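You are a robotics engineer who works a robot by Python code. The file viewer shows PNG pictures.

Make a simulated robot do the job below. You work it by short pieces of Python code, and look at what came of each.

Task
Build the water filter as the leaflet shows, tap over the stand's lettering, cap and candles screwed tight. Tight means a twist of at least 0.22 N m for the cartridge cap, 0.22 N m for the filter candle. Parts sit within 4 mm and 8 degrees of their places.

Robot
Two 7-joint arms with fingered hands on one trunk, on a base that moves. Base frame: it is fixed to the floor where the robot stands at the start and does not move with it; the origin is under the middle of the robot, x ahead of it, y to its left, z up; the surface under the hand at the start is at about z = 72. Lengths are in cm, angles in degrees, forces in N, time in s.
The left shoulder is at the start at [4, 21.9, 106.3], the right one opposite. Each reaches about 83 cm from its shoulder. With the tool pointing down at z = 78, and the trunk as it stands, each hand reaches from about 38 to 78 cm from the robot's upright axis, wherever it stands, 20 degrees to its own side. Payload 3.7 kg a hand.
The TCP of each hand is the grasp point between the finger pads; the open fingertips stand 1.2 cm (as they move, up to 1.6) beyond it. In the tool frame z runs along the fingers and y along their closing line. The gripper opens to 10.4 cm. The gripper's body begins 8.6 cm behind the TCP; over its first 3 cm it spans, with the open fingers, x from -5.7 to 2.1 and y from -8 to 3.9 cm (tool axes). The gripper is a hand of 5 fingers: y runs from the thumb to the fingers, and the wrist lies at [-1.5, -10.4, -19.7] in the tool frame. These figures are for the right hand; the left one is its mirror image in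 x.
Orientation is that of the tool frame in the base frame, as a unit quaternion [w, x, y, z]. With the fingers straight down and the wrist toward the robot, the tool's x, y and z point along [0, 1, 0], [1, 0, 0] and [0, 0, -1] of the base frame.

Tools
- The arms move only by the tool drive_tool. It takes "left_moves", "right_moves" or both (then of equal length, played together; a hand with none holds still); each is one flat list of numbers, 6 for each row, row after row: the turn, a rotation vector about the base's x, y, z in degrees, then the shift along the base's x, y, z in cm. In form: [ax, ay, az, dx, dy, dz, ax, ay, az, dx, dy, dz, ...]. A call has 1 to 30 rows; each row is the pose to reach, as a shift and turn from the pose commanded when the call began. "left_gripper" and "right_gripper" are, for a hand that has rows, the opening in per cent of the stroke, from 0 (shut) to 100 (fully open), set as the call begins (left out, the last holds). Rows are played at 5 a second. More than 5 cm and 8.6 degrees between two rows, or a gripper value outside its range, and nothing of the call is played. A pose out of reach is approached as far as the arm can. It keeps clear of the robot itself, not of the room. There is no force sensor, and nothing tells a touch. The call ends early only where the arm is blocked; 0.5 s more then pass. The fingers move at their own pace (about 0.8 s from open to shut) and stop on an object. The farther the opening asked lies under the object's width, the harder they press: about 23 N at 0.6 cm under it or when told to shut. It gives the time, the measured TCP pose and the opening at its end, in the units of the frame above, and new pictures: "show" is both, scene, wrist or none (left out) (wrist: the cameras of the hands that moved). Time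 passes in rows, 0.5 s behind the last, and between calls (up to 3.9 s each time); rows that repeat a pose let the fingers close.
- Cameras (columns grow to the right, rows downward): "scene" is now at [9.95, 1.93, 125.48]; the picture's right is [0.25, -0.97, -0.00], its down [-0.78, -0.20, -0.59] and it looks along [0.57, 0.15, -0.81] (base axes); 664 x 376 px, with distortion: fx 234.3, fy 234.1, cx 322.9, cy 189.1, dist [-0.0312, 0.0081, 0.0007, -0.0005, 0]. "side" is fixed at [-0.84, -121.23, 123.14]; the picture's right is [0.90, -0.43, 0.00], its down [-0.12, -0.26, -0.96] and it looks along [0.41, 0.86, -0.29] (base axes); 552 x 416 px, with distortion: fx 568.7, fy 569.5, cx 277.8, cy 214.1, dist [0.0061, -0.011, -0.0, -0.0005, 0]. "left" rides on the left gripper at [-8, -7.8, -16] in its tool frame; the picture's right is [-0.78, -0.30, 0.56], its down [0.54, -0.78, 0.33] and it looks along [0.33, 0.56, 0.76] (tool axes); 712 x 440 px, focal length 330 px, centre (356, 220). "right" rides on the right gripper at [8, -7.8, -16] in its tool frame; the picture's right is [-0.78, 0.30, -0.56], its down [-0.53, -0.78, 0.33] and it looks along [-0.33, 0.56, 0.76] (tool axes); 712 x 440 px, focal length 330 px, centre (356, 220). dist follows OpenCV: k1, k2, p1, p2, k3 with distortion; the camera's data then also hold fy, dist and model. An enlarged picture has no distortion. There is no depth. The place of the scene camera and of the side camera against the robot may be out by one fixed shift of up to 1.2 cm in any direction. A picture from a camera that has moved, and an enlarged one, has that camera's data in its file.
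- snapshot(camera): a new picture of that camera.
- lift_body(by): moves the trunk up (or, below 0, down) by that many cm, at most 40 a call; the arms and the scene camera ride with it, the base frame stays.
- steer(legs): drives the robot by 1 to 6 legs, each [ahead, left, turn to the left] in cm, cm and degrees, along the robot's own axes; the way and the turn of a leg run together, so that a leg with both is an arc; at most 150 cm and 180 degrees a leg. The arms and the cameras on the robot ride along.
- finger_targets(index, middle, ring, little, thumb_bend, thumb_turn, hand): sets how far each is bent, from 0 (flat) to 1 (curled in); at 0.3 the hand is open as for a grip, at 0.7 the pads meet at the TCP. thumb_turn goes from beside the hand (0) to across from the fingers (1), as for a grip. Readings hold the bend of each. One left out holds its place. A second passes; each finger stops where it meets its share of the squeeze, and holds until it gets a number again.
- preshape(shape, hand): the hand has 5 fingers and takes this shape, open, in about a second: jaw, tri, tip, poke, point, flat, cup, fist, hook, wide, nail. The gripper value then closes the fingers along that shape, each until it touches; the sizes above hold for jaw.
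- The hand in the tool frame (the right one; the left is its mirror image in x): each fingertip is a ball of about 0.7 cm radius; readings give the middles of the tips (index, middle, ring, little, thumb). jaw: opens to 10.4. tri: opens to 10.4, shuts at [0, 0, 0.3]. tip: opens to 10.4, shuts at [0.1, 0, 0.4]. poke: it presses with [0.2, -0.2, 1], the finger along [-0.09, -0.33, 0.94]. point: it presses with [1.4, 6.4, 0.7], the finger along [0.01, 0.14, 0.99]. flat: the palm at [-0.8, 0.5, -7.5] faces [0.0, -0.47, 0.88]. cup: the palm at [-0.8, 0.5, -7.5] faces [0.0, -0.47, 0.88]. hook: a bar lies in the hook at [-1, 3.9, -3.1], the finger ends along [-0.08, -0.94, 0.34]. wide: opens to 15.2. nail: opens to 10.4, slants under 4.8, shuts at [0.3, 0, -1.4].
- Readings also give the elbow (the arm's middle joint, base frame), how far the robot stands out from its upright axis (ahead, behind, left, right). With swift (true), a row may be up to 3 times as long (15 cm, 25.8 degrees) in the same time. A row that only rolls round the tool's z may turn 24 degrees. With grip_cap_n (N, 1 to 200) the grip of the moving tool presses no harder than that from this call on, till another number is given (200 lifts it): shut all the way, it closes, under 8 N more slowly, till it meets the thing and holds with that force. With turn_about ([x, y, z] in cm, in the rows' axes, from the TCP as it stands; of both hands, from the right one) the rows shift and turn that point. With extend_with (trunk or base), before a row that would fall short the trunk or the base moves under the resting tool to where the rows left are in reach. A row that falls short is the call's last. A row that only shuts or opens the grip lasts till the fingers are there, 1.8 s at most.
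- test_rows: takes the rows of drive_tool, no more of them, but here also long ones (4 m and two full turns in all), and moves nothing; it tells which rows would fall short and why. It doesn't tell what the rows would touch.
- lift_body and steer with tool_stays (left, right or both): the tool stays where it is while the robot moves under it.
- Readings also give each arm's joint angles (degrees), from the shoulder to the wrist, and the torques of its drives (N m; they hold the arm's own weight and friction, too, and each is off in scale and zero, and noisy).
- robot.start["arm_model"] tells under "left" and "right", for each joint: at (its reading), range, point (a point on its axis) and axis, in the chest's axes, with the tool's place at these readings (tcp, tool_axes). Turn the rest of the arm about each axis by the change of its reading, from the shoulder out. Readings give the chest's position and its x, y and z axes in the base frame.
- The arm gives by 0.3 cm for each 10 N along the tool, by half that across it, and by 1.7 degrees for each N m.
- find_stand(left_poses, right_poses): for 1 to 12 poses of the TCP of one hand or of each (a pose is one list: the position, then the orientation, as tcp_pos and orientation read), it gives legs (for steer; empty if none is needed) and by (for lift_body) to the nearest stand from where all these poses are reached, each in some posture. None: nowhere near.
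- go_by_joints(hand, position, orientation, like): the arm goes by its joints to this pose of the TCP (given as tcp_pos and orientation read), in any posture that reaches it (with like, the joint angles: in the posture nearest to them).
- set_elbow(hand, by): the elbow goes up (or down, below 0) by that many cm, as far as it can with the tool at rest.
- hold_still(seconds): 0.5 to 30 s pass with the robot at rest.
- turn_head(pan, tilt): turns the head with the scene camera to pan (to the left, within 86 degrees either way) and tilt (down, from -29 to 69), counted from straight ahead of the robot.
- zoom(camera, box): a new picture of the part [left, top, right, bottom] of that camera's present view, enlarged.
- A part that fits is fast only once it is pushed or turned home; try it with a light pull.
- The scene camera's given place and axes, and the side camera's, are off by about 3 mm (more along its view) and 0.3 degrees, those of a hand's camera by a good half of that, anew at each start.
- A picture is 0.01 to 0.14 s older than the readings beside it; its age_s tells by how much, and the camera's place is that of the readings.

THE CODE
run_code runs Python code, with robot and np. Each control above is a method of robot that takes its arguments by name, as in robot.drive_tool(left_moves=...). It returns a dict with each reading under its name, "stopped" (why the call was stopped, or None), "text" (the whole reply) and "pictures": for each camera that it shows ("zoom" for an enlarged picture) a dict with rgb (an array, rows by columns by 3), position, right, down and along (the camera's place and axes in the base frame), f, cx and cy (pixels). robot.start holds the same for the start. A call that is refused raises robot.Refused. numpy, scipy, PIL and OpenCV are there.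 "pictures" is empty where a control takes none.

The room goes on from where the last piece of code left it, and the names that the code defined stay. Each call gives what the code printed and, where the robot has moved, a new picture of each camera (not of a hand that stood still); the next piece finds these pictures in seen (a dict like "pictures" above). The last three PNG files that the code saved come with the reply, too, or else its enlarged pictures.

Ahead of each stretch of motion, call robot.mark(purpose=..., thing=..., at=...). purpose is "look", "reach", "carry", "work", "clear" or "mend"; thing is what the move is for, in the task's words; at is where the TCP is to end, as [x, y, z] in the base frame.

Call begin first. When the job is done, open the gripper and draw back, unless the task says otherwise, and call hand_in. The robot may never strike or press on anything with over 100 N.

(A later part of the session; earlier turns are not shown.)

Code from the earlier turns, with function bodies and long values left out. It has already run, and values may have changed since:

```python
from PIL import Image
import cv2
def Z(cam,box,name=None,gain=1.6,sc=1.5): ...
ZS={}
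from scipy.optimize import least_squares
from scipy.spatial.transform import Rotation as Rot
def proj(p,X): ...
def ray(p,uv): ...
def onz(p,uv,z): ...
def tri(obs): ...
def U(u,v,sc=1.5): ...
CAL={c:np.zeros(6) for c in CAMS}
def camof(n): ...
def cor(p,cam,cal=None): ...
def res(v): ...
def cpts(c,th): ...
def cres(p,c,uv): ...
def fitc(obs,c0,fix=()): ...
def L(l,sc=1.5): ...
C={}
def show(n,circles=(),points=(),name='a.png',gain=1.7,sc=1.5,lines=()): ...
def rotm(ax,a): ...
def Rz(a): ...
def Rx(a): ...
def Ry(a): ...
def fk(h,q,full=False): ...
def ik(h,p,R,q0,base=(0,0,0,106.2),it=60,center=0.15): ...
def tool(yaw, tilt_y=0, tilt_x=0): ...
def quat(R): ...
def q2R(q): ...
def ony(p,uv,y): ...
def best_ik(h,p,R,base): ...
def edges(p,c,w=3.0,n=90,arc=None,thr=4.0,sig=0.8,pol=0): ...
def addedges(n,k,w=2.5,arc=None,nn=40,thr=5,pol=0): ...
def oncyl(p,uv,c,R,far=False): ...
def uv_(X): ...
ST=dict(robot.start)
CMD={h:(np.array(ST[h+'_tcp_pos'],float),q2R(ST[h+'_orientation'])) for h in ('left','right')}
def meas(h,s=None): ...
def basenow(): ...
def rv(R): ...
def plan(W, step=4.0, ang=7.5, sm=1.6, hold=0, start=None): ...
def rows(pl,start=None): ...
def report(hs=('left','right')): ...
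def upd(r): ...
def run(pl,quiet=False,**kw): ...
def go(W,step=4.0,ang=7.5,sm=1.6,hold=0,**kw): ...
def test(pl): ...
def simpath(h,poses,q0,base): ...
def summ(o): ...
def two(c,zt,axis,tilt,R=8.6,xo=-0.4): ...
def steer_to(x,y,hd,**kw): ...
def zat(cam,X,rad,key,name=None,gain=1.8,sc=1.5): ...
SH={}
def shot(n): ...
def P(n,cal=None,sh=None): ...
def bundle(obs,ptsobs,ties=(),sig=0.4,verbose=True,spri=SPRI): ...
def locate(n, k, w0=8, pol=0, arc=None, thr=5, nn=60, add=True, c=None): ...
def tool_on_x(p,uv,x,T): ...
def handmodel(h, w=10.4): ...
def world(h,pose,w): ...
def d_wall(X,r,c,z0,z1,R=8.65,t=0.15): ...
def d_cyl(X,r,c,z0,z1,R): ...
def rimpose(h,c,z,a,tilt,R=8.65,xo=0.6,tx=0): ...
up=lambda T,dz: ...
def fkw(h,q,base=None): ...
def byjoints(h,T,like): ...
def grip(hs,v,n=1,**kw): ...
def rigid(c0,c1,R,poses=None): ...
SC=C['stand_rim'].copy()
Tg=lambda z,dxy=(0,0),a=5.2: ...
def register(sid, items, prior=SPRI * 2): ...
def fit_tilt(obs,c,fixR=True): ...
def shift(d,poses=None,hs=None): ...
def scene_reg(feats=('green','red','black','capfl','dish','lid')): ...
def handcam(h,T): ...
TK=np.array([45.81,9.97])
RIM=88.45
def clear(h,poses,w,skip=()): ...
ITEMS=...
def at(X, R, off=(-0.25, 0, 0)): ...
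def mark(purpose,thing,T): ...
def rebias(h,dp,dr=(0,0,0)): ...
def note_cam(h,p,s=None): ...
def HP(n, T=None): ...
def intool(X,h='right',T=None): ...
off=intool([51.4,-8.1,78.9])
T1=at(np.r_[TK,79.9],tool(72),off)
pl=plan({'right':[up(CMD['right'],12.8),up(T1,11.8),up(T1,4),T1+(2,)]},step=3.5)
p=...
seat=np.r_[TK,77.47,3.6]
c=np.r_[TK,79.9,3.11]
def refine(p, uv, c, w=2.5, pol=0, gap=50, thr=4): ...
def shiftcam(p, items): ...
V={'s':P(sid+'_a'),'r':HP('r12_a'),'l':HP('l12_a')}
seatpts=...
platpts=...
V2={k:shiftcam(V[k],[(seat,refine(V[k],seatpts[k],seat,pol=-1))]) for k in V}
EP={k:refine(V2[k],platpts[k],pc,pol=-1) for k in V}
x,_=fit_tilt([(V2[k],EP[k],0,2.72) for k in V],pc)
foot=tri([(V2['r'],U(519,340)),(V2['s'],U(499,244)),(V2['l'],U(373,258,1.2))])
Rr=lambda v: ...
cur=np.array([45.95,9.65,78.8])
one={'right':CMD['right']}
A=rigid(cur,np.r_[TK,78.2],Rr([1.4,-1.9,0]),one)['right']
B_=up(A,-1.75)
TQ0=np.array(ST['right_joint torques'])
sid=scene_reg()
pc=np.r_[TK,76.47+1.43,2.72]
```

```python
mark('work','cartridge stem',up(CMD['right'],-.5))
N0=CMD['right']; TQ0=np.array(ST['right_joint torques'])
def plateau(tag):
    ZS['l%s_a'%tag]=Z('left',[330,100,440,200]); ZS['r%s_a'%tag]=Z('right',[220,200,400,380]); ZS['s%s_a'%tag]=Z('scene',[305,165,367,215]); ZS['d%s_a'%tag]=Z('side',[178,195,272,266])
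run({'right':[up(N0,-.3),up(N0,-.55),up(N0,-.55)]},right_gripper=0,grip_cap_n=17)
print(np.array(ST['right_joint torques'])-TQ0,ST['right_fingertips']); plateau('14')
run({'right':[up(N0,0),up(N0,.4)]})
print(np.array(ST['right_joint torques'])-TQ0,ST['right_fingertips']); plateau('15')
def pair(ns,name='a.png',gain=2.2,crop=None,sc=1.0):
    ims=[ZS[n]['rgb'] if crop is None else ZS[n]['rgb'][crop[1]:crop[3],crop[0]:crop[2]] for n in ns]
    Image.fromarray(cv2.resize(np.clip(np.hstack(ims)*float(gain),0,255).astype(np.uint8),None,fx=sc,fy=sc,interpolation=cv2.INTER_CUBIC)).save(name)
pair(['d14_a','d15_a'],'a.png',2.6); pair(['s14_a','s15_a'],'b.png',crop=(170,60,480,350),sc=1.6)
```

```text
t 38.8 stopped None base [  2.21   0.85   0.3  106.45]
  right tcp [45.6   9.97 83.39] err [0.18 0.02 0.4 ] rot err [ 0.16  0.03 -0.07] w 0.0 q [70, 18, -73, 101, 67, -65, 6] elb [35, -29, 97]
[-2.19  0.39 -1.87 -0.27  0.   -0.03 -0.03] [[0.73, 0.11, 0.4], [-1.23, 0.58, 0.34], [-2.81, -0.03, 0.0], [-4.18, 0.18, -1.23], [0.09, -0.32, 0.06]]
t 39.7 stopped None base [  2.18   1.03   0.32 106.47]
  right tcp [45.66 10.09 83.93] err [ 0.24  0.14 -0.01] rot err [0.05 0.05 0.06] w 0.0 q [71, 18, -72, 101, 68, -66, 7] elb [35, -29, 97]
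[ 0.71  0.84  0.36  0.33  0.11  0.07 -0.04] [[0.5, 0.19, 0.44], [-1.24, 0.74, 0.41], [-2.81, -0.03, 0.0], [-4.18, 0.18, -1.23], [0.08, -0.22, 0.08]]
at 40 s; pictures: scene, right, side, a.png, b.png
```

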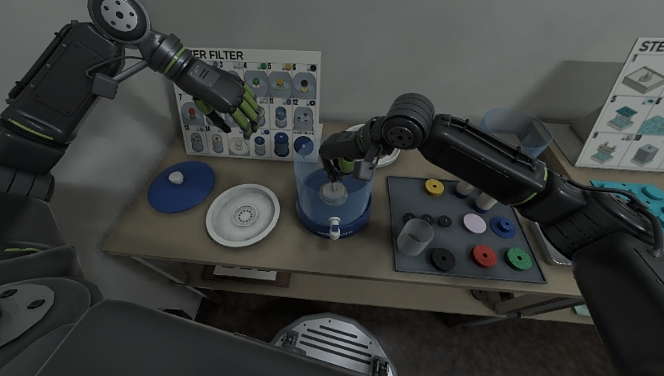

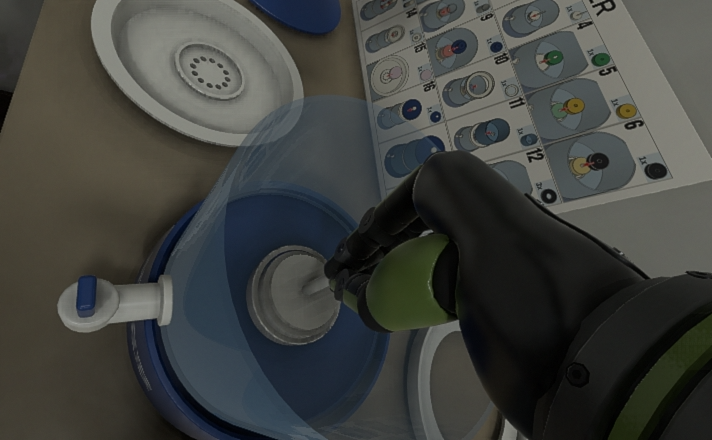

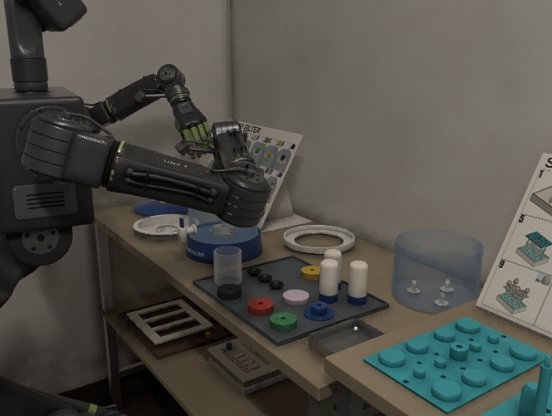

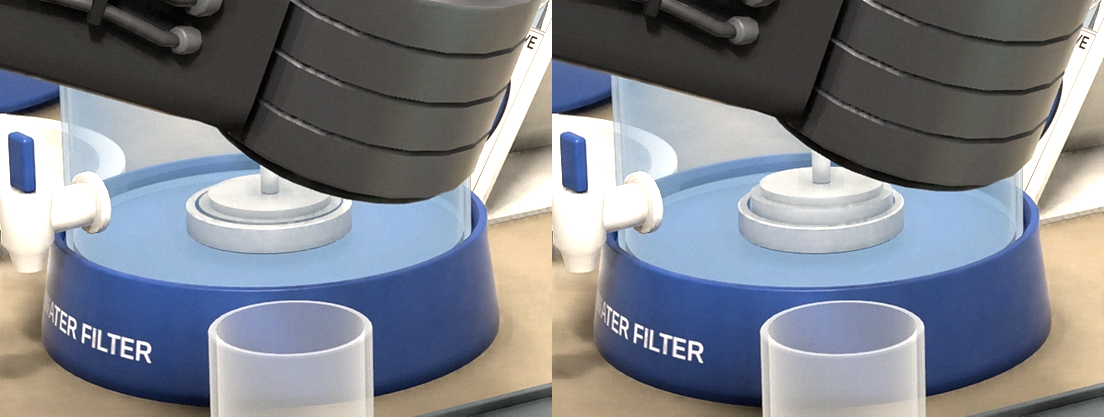

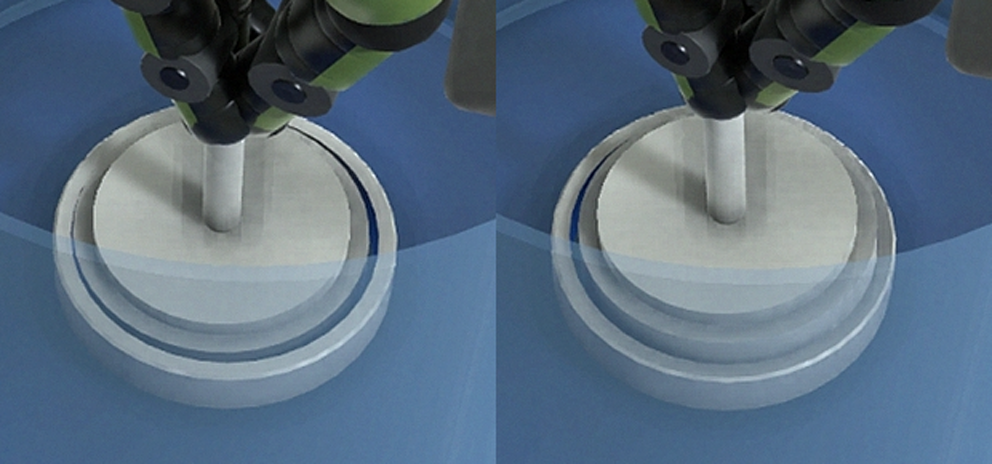

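```python
mark('work','cartridge stem',up(N0,-1.1))
N1=(N0[0]+np.array([-.05,-.08,0]),N0[1])
run({'right':[up(N1,0),up(N1,-.5),up(N1,-.9),up(N1,-1.15),up(N1,-1.15)]})
print(np.array(ST['right_joint torques'])-TQ0,ST['right_fingertips']); plateau('16'); zp=meas('right')[0][2]
run({'right':[up(N1,-.5),(np.r_[N1[0][:2],zp+.4],N1[1])]})
print(np.array(ST['right_joint torques'])-TQ0,ST['right_fingertips']); plateau('17')
pair(['d16_a','d17_a'],'a.png',2.6); pair(['s10_a','s16_a','s17_a'],'b.png',crop=(170,60,480,350),sc=1.2)
```

```text
t 41.0 stopped None base [  2.1    0.85   0.29 106.41]
  right tcp [45.66  9.72 82.58] err [ 0.29 -0.15  0.19] rot err [ 0.14 -0.08 -0.08] w 0.0 q [69, 18, -73, 101, 66, -64, 6] elb [35, -29, 96]
[-1.63 -1.   -1.15 -0.36  0.1   0.21 -0.03] [[0.74, -0.24, 0.22], [-1.09, 0.36, 0.35], [-2.81, -0.03, 0.0], [-4.18, 0.18, -1.23], [-0.15, 0.12, 0.0]]
t 41.9 stopped None base [  2.18   1.03   0.32 106.27]
  right tcp [45.56  9.7  82.79] err [ 0.19 -0.17 -0.19] rot err [0.16 0.03 0.06] w 0.0 q [70, 18, -73, 101, 67, -65, 6] elb [35, -29, 96]
[ 0.93  0.78  0.47  0.43  0.17  0.03 -0.04] [[0.64, -0.14, 0.2], [-1.09, 0.36, 0.35], [-2.82, 0.2, -0.03], [-4.22, 0.19, -1.17], [-0.23, 0.21, -0.04]]
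at 42 s; pictures: scene, right, side, a.png, b.png
```

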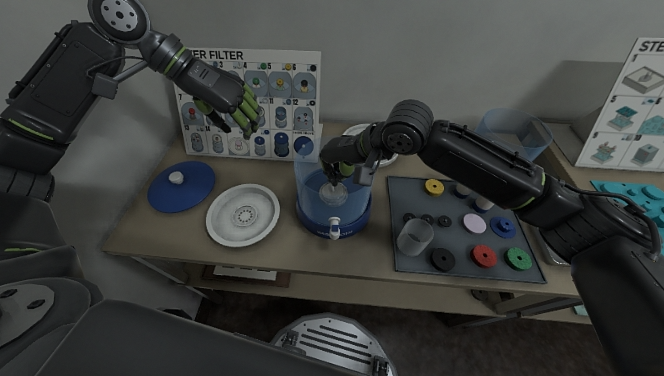

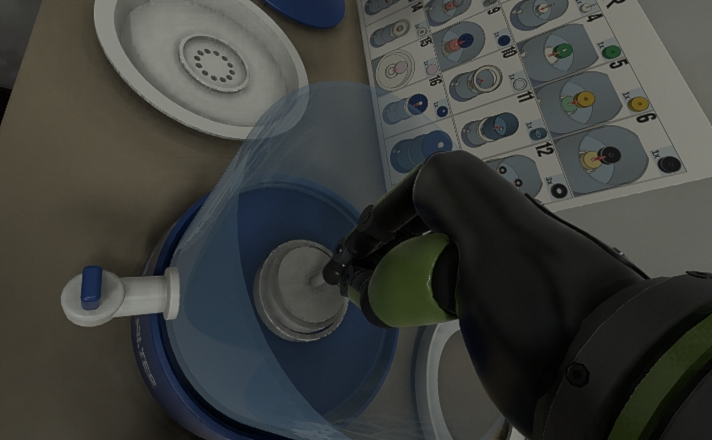

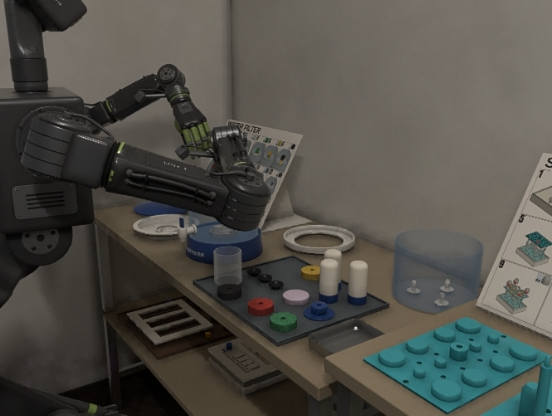

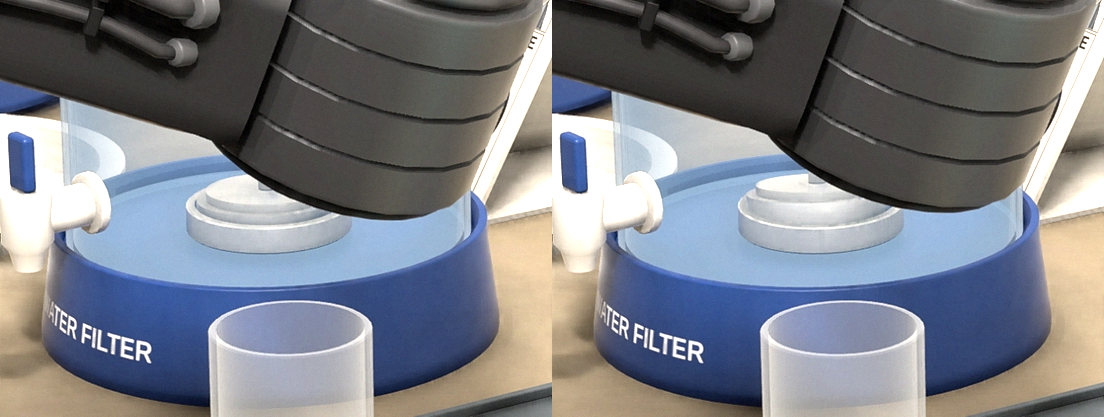

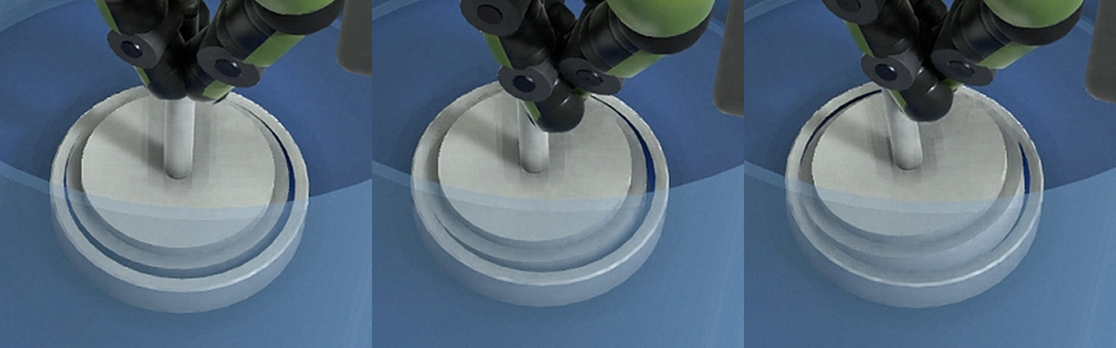

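```python
mark('carry','cartridge stem',up(CMD['right'],-.4))
run({'right':[(CMD['right'][0]+np.array([0,-.25,-.35]),CMD['right'][1])]},quiet=True)
mark('clear','cartridge stem',up(CMD['right'],8))
grip(['right'],36,grip_cap_n=200)
plateau('18'); pair(['d14_a','d18_a'],'a.png',2.6); pair(['s10_a','s18_a'],'b.png',crop=(170,0,480,350),sc=1.4)
```

```text
t 44.4 stopped None base [  2.18   1.04   0.3  106.27]
  right tcp [45.62  9.6  82.62] err [ 0.25 -0.02 -0.01] rot err [0.16 0.03 0.06] w 3.83 q [69, 18, -73, 101, 67, -64, 6] elb [35, -29, 96]
  tips [[0.58, 2.63, 0.34], [-1.07, 2.59, 0.43], [-2.78, 2.6, -0.02], [-4.17, 2.75, -1.2], [-0.05, -2.59, 0.28]]
at 45 s; pictures: scene, right, side, a.png, b.png
```

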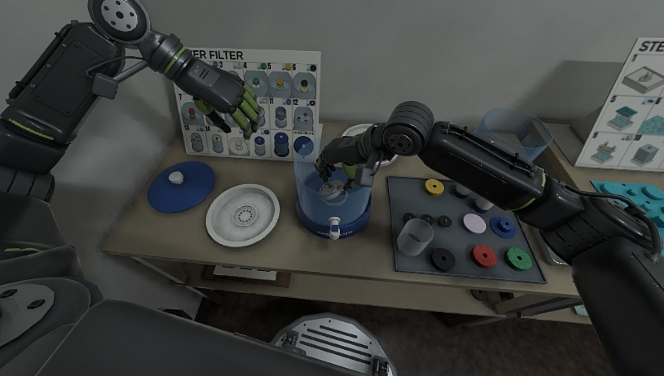

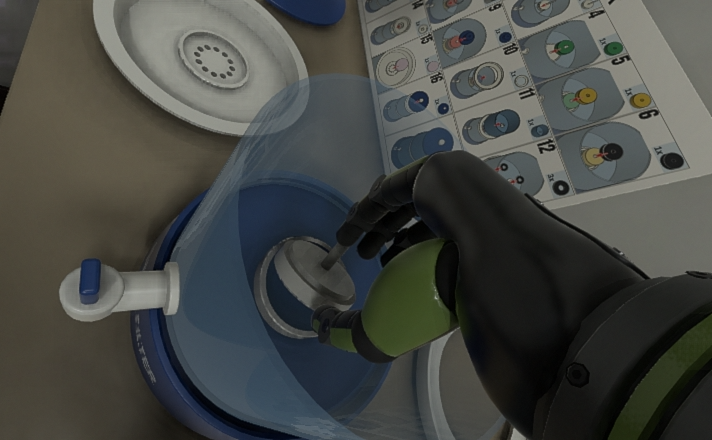

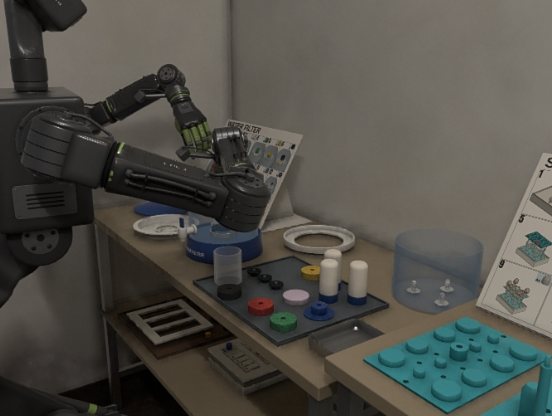

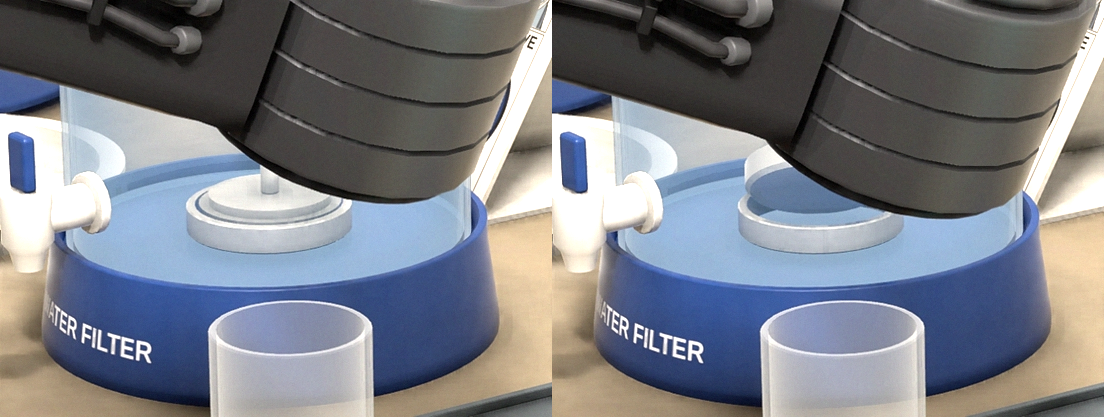

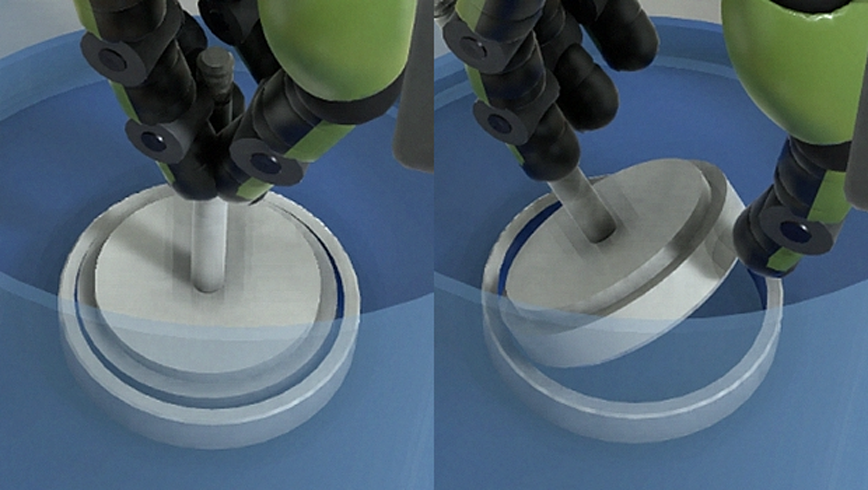

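```python
ZS['l19_a']=Z('left',[280,60,450,210],'a.png',gain=2.8); ZS['r19_a']=Z('right',[240,150,450,350],'b.png',gain=2.8); ZS['s19_a']=Z('scene',[305,145,367,205],'c.png',gain=2.8)
print(ST['right_bend'])
```

```text
[0.55, 0.55, 0.56, 0.56, 0.56, 1.0]
at 45 s; pictures: a.png, b.png, c.png
```

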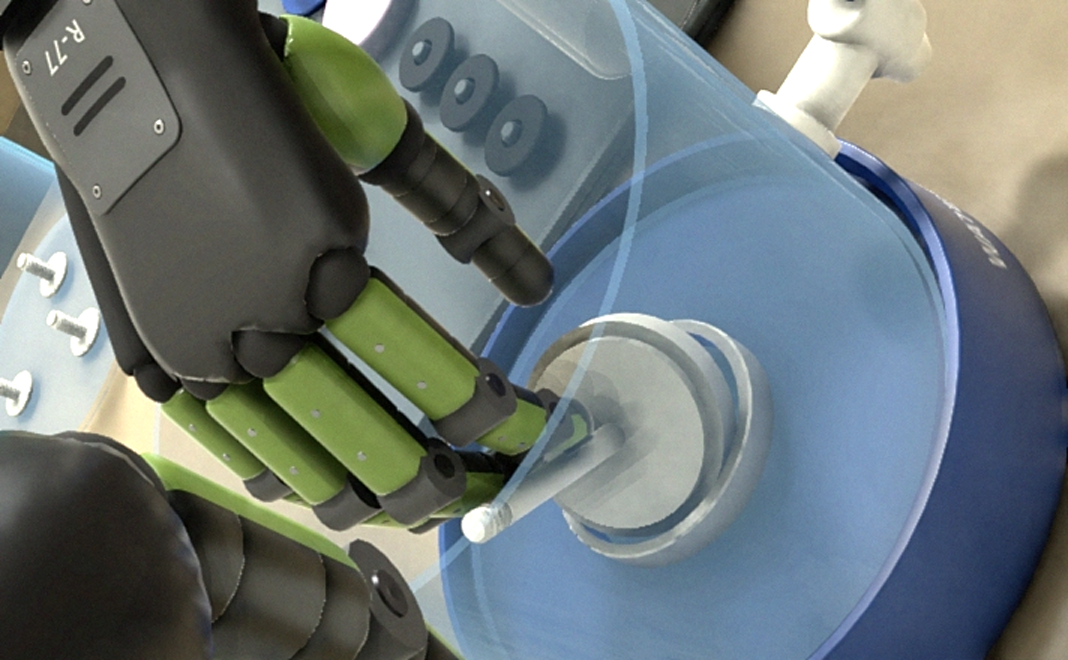

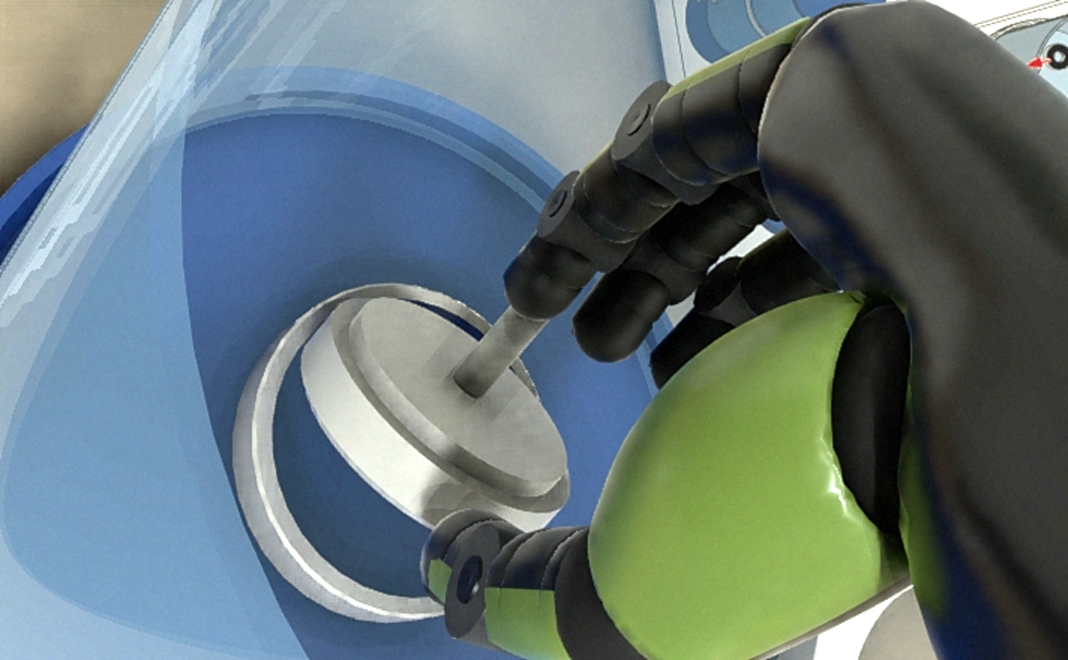

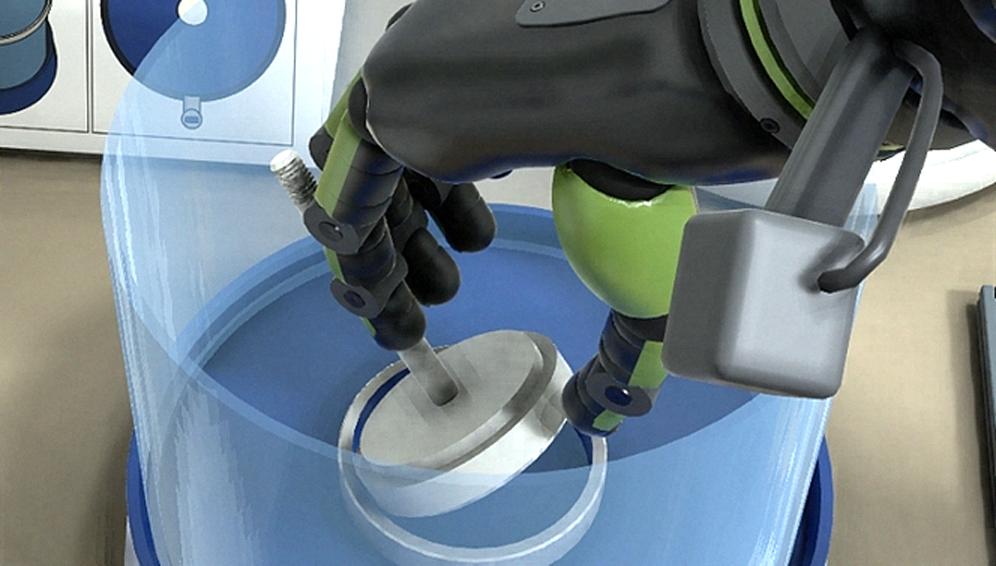

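```python
top=tri([(HP('l19_a'),U(478,524)),(P('s19_a'),U(285,160))]); foot=tri([(HP('l19_a'),U(610,438)),(P('s19_a'),U(445,393)),(HP('r19_a'),U(474,381))])
n=top[0]-foot[0]; print(top,foot,np.linalg.norm(n)); n/=np.linalg.norm(n); print(n,'tilt',np.degrees(np.arccos(n[2])),'in tool',intool(top[0]),intool(foot[0]))
hd=np.r_[n[:2]/np.linalg.norm(n[:2]),0]; dn=hd*n[2]-np.array([0,0,1])*np.linalg.norm(n[:2]); piv=foot[0]-1.43*n+3.11*dn; print('pivot',piv,np.linalg.norm(piv[:2]-TK))
T0=CMD['right']; yv=T0[1][:,1]*np.array([1,1,0])
W_=[(T0[0]-yv*1.5+[0,0,.8],T0[1],.5),(T0[0]-yv*2.7+[0,0,2.6],T0[1],.6),(T0[0]-yv*2.9+[0,0,5.0],T0[1],1.0)]
pl=plan({'right':W_},sm=1); print(len(pl['right']),[round(d_wall(*world('right',T,1.6),TK,76,RIM),1) for T in pl['right']])
```

```text
(array([47.75, 15.76, 85.43]), [0.07, 0.07]) (array([46.15, 11.17, 79.46]), [0.2, 0.08, 0.12]) 7.70575302668103
[0.21 0.6  0.78] tilt 39.18673283521942 in tool [-0.43  6.67 -2.57] [-0.18  1.61  3.23]
pivot [46.65 12.59 76.38] 2.750788331714287
11 [np.float64(2.7), np.float64(2.8), np.float64(2.4), np.float64(2.0), np.float64(1.8), np.float64(1.6), np.float64(1.5), np.float64(1.4), np.float64(1.6), np.float64(1.8), np.float64(1.9)]
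at 45 s; pictures: none, as the robot has not moved
```

```python
W_=[(T0[0]-yv*1.8+[0,0,.7],T0[1],.55),(T0[0]-yv*3.0+[0,0,2.4],T0[1],.6),(T0[0]-yv*3.3+[0,0,5.2],T0[1],.9)]
pl=plan({'right':W_},sm=1); cl=[round(float(d_wall(*world('right',T,3.8),TK,76,RIM)),1) for T in pl['right']]; print(cl)
if min(cl)>0.4:
    mark('mend','cartridge stem',W_[-1]); run(pl)
    plateau('20'); ZS['l20_b']=Z('left',[280,60,450,210]); ZS['s20_b']=Z('scene',[305,145,367,205])
    pair(['l20_b'],'a.png',2.6,sc=1.5); pair(['s20_b'],'b.png',2.4,sc=1.5);pair(['d20_a'],'c.png',2.4,sc=1.2)
```

```text
[2.5, 2.4, 2.0, 1.5, 1.2, 1.0, 0.8, 0.6, 0.6, 0.8, 0.8, 0.9]
t 47.4 stopped None base [  2.18   1.02   0.3  106.24]
  right tcp [44.4   6.6  87.89] err [0.05 0.12 0.06] rot err [0.05 0.05 0.06] w 3.87 q [74, 24, -70, 108, 73, -69, 8] elb [35, -32, 99]
at 47 s; pictures: scene, right, side, a.png, b.png, c.png
```

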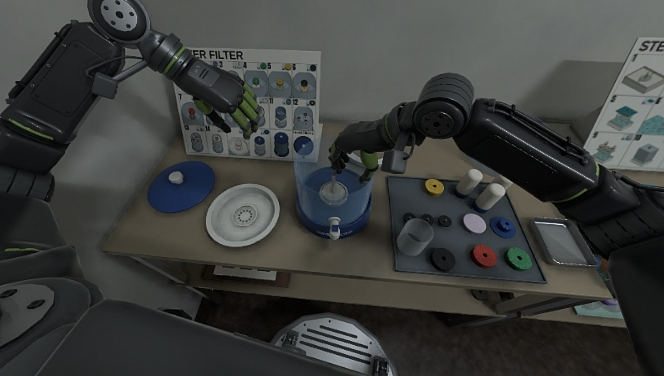

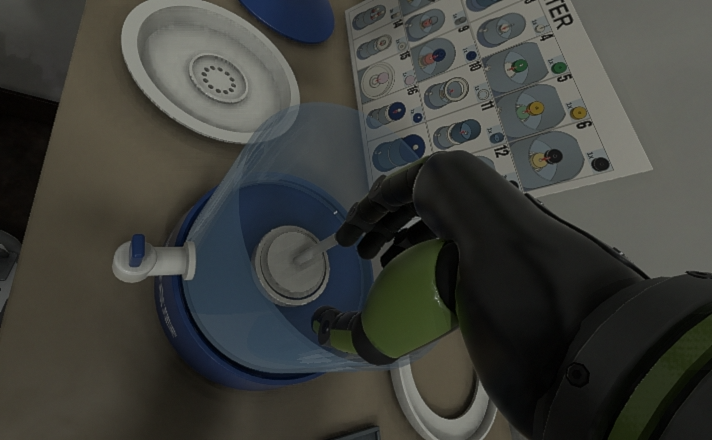

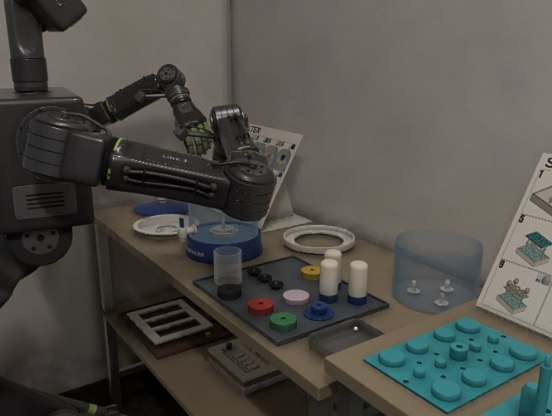

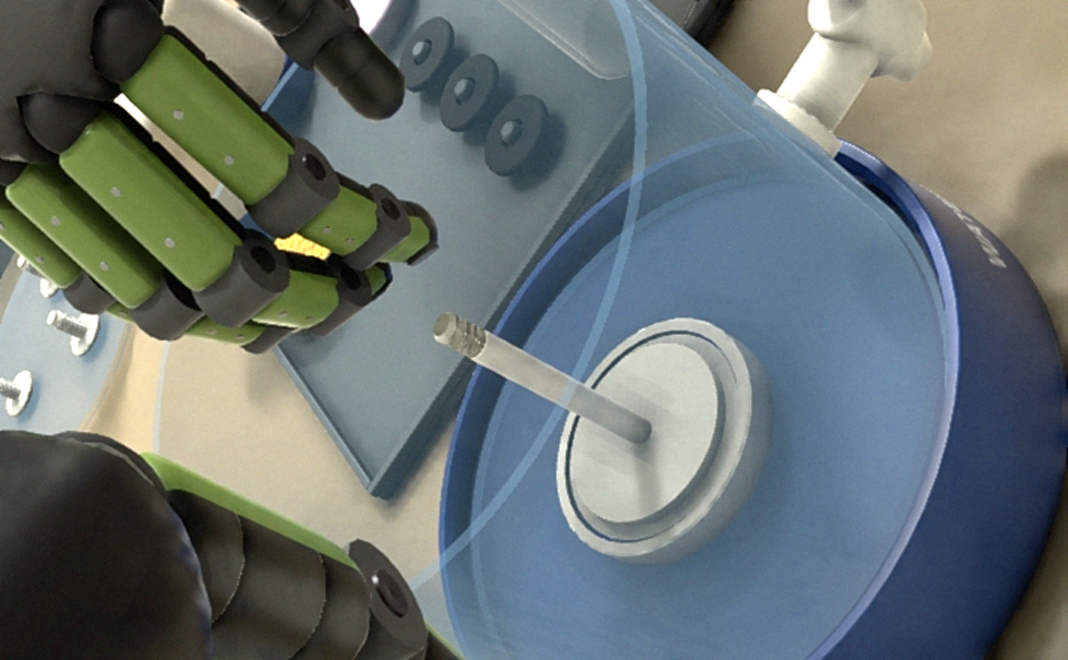

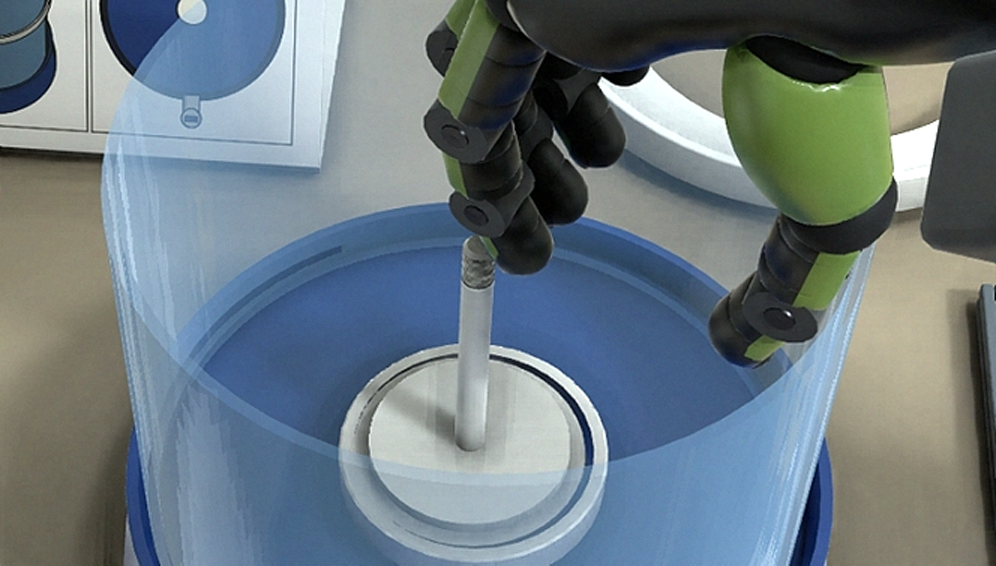

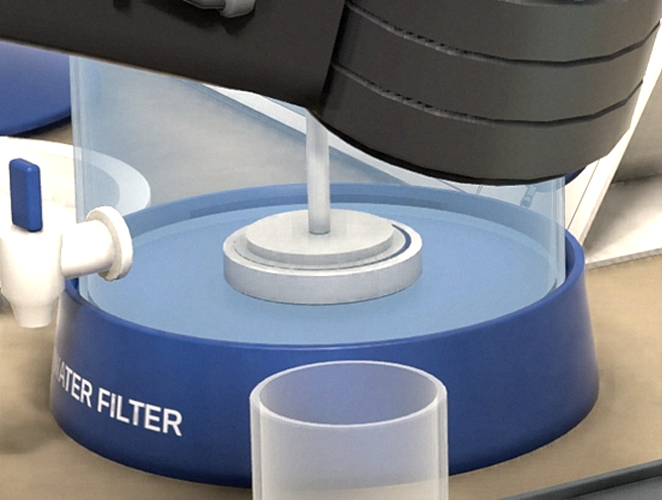

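```python
sid=scene_reg(); ZS[sid+'_a']=Z('scene',[280,160,390,245]); ZS[sid+'_z']=Z('scene',[305,160,367,210]); ZS['r20_b']=Z('right',[130,150,420,400])
locate(sid+'_a','stand_rim',w0=3,add=False)
Vs={'s':P(sid+'_z'),'r':HP('r20_b'),'l':HP('l20_b'),'d':P('d20_a')}
def loc(p,c,w0=8,pol=-1,arc=None,**k):
    ZS['d_tmp']=None; global P
    P0=P; P=lambda n,*a,**kk: p if n=='d_tmp' else P0(n,*a,**kk)
    try: return locate('d_tmp','x',w0=w0,pol=pol,arc=arc,add=False,c=c,**k)
    finally: P=P0
Es={k:loc(Vs[k],seat,w0=10) for k in Vs}
print(fitc([(Vs[k],Es[k]) for k in 'srl'],seat,fix=(3,)))
for k in 'rl': loc(Vs[k],SC,w0=6,pol=0)
top=tri([(HP('l20_b'),U(443,327)),(cor(ZS['s20_b'],'scene',{'scene':CAL['scene']+SH[sid]}),U(479,246))]); foot=tri([(HP('l20_b'),U(637,429)),(cor(ZS['s20_b'],'scene',{'scene':CAL['scene']+SH[sid]}),U(470,439)),(P('d20_a'),U(319,231,1.2))]); print(top,foot)
show(Vs['r'],[seat,SC],gain=2.4)
```

```text
shot s11 [-0.07 -0.06  0.02 -0.01  0.03 -0.01] rms 0.46
s11_a stand_rim 42 shift (np.float64(0.0), np.float64(0.0)) d [0.01 0.03 0.   0.01]
d_tmp x 55 shift (np.float64(-8.0), np.float64(-5.0)) d [0.12 0.31 0.   0.  ]
d_tmp x 58 shift (np.float64(2.0), np.float64(-5.0)) d [0.08 0.27 0.   0.02]
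d_tmp x 55 shift (np.float64(-3.0), np.float64(9.0)) d [0.33 0.23 0.   0.03]
d_tmp x 46 shift (np.float64(-3.0), np.float64(-6.0)) d [0.17 0.82 0.   0.02]
(array([45.94, 10.27, 77.46,  3.6 ]), 1.79)
d_tmp x 28 shift (np.float64(1.0), np.float64(1.0)) d [ 0.04 -0.04  0.    0.  ]
d_tmp x 35 shift (np.float64(-4.0), np.float64(6.0)) d [0.3  0.08 0.   0.01]
(array([45.98, 10.41, 85.81]), [0.11, 0.11]) (array([45.84, 10.39, 78.14]), [0.21, 0.09, 0.13])
at 47 s; pictures: a.png
```

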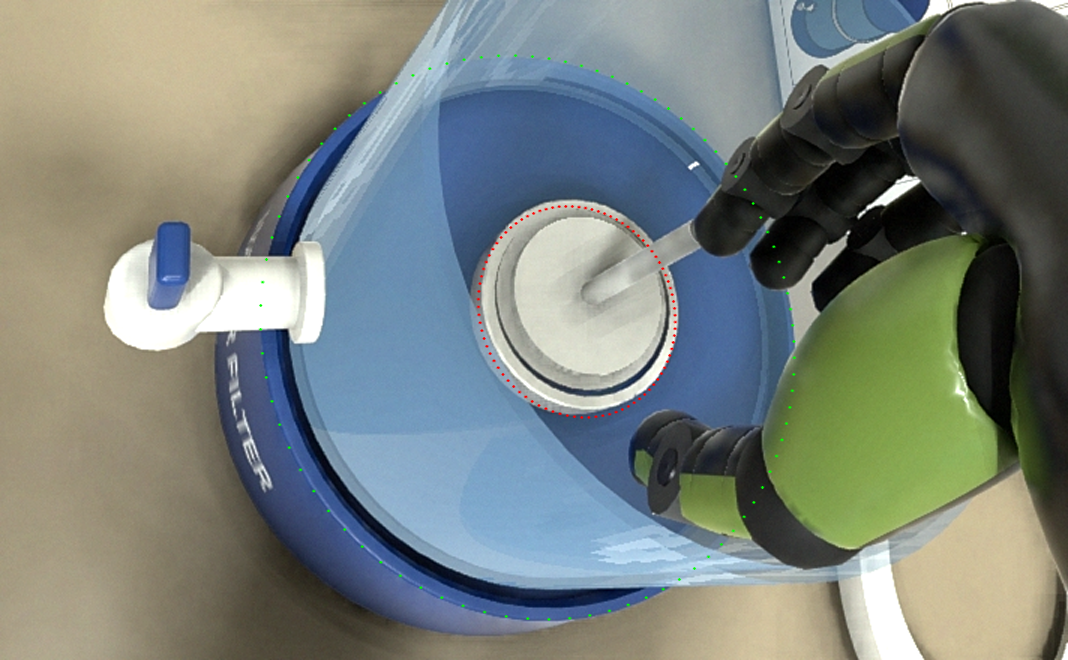

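```python
import io,contextlib
def quiet(f,*a,**k):
    with contextlib.redirect_stdout(io.StringIO()): return f(*a,**k)
rebias('left',[-.27,-.03,0])
TK=np.array([45.90,10.26]); seat=np.r_[TK,77.47,3.6]; ROD=np.array([45.86,10.37,85.8]); ITEMS['stem']=(ROD[:2],85.8,.4)
NP=[30]
def look(cam,X,rad,name=None,**k):
    NP[0]+=1; key={'scene':'s','side':'d','left':'l','right':'r'}[cam]+'%d_x'%NP[0]
    zat(cam,X,rad,key,name,**k)
    if cam=='scene': SH[shot(key)]=SREG[0]; return P(key)
    return HP(key) if cam in CMD else P(key)
SREG=[SH[sid]]
def find_top(k,cam='right',w0=14,pol=0,rad=5):
    p=look(cam,C[k],rad); e=quiet(loc,p,C[k],w0=w0,pol=pol); c,er=fitc([(p,e)],C[k],fix=(2,3)); print(k,cam,c,'d',(c-C[k])[:2],len(e),er); return c,p
def approach(k,T,w,via,hover=2.6,thing=None,skip=()):
    mark('reach',thing or k+' disc',T)
    pl=plan({'right':list(via)+[up(T,hover+3.5),up(T,hover)+(2.2,)]})
    cl=clear('right',pl['right'],w*.104,skip=(k,)+tuple(skip)); print('path',cl,'grip',clear('right',[T],w*.104,skip=(k,)+tuple(skip)))
    if cl and min(cl.values())<0.3: raise RuntimeError('tight path')
    run(pl,right_gripper=w)
find_top('green','scene',w0=6)
Gg=at(np.r_[C['green'][:2],74.15],tool(58))
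T0=CMD['right']
approach('green',Gg,63,[(T0[0]+np.array([.6,1.5,5]),T0[1]),(np.array([43,-10,92.]),tool(66)),up(Gg,11)])
c,p=find_top('green'); show(p,[c,C['green']],gain=2)
```

```text
green scene [ 41.23 -34.29  74.28   2.53] d [ 0.02 -0.  ] 51 0.44
path {'tank': np.float64(0.12), 'cap': np.float64(1.66)} grip {'red': np.float64(1.24), 'cap': np.float64(0.23)}
Traceback (most recent call last):
  File "code53", line 25, in <module>
    approach('green',Gg,63,[(T0[0]+np.array([.6,1.5,5]),T0[1]),(np.array([43,-10,92.]),tool(66)),up(Gg,11)])
    ~~~~~~~~^^^^^^^^^^^^^^^^^^^^^^^^^^^^^^^^^^^^^^^^^^^^^^^^^^^^^^^^^^^^^^^^^^^^^^^^^^^^^^^^^^^^^^^^^^^^^^^^
  File "code53", line 20, in approach
    if cl and min(cl.values())<0.3: raise RuntimeError('tight path')
                                    ^^^^^^^^^^^^^^^^^^^^^^^^^^^^^^^^
RuntimeError: tight path
at 47 s; pictures: 167_zoom.png
```

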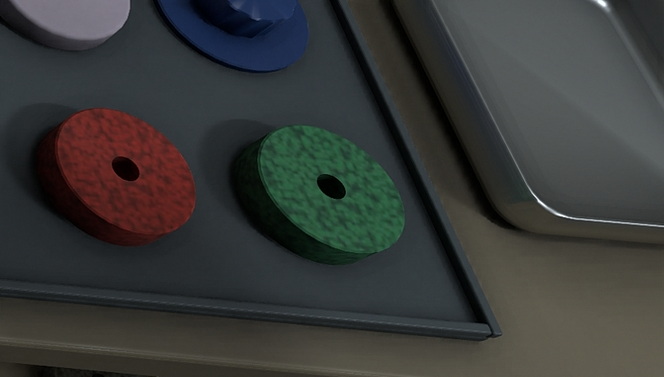

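```python
ITEMS['cap']=(C['capfl'][:2].copy(),74.7,1.65); ITEMS['capfl']=(C['capfl'][:2].copy(),73.1,3.0)
Gg=at(np.r_[C['green'][:2],74.15],tool(60))
approach('green',Gg,63,[(T0[0]+np.array([1.2,2.6,3]),T0[1]),(T0[0]+np.array([.6,0,6]),T0[1]),(np.array([43,-12,92.]),tool(66)),up(Gg,11)])
c,p=find_top('green'); show(p,[c,C['green']],gain=2,sc=1.2)
```

```text
path {'tank': np.float64(0.59)} grip {'red': np.float64(1.12), 'cap': np.float64(0.88), 'capfl': np.float64(0.96)}
t 51.9 stopped None base [  2.1    0.86   0.3  106.32]
  right tcp [ 40.85 -34.4   76.74] err [-0.15 -0.24 -0.01] rot err [ 0.19 -0.17  0.2 ] w 6.58 q [43, 86, -59, 107, 113, -49, -54] elb [10, -52, 105]
green right [ 41.38 -34.07  74.28   2.53] d [0.16 0.22] 48 0.53
at 52 s; pictures: scene, right, side, a.png
```

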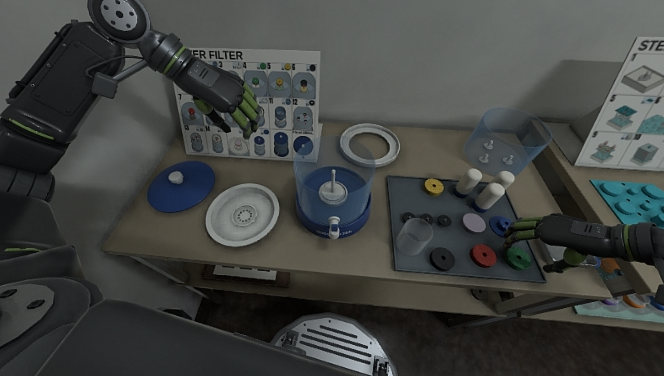

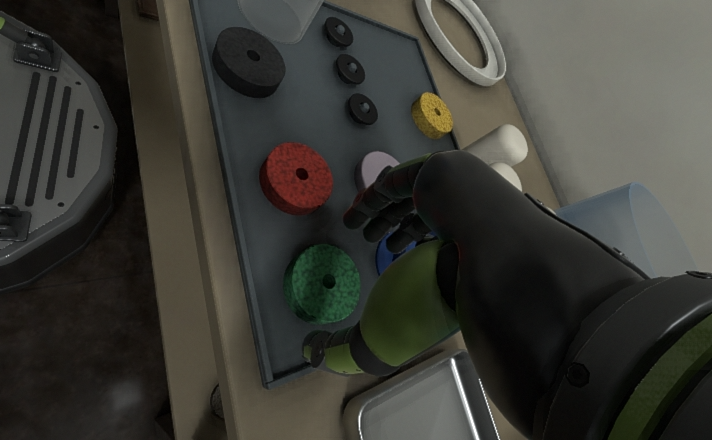

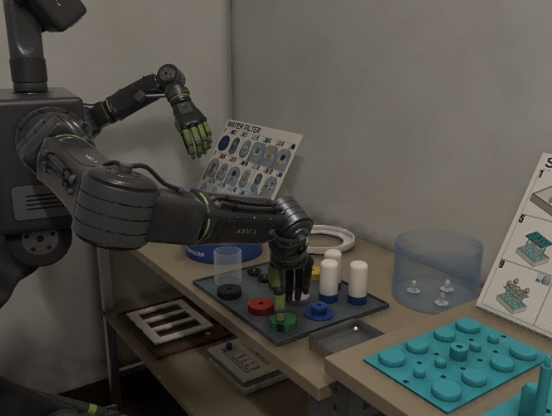

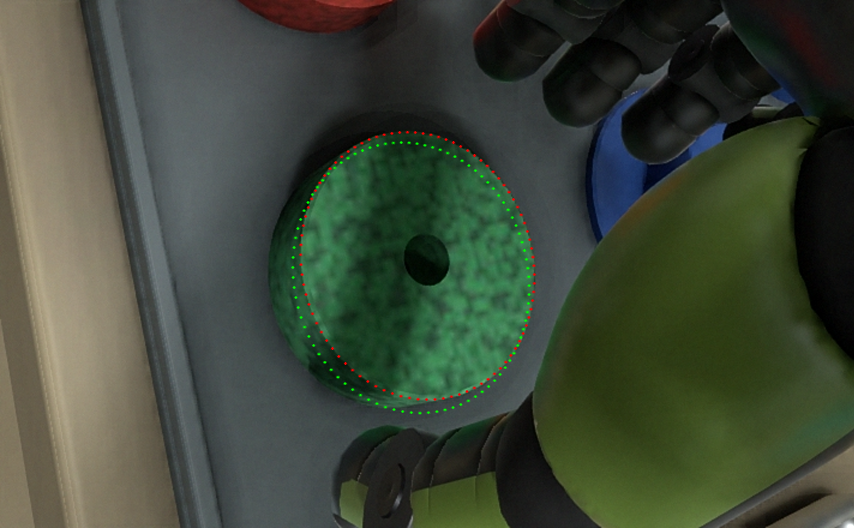

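```python
Gg=at(np.r_[c[:2],74.15],tool(60))
go({'right':[up(Gg,1.6),Gg]},step=1.3,sm=1)
grip(['right'],43)
def held(cname,c0,w0=14,rad=4.5,pol=0,name=None):
    p=look('right',c0,rad); e=quiet(loc,p,c0,w0=w0,pol=pol)
    x,er=fit_tilt([(p,e,0,c0[3])],c0); c,er2=fitc([(p,e)],c0,fix=(2,3)); print(cname,'free',x,er,len(e),'flat',c,er2,'in tool',intool(c))
    if name: show(p,[c],gain=2,name=name,sc=1.2)
    return c,x,p,e
c,x,p,e=held('green',c,name='a.png'); OFF=intool(c)
```

```text
t 53.1 stopped None base [  2.1    0.86   0.3  106.32]
  right tcp [ 41.21 -33.95  73.96] err [ 0.05 -0.01 -0.19] rot err [ 0.19 -0.17  0.2 ] w 6.58 q [41, 83, -61, 105, 111, -46, -55] elb [11, -52, 103]
t 54.4 stopped None base [  2.1    0.85   0.3  106.32]
  right tcp [ 41.2  -34.07  74.13] err [ 0.04 -0.13 -0.02] rot err [ 0.19 -0.17  0.2 ] w 4.43 q [41, 83, -61, 105, 111, -46, -55] elb [11, -52, 103]
  tips [[0.81, 3.0, 0.39], [-1.11, 3.0, 0.43], [-2.84, 2.56, -0.01], [-4.17, 2.74, -1.19], [0.12, -2.75, 0.37]]
green free [ 41.27 -33.97  74.47  -0.99   0.86] 0.13 25 flat [ 41.38 -33.91  74.28   2.53] 0.32 in tool [-0.18  0.14 -0.13]
at 54 s; pictures: scene, right, side, a.png
```

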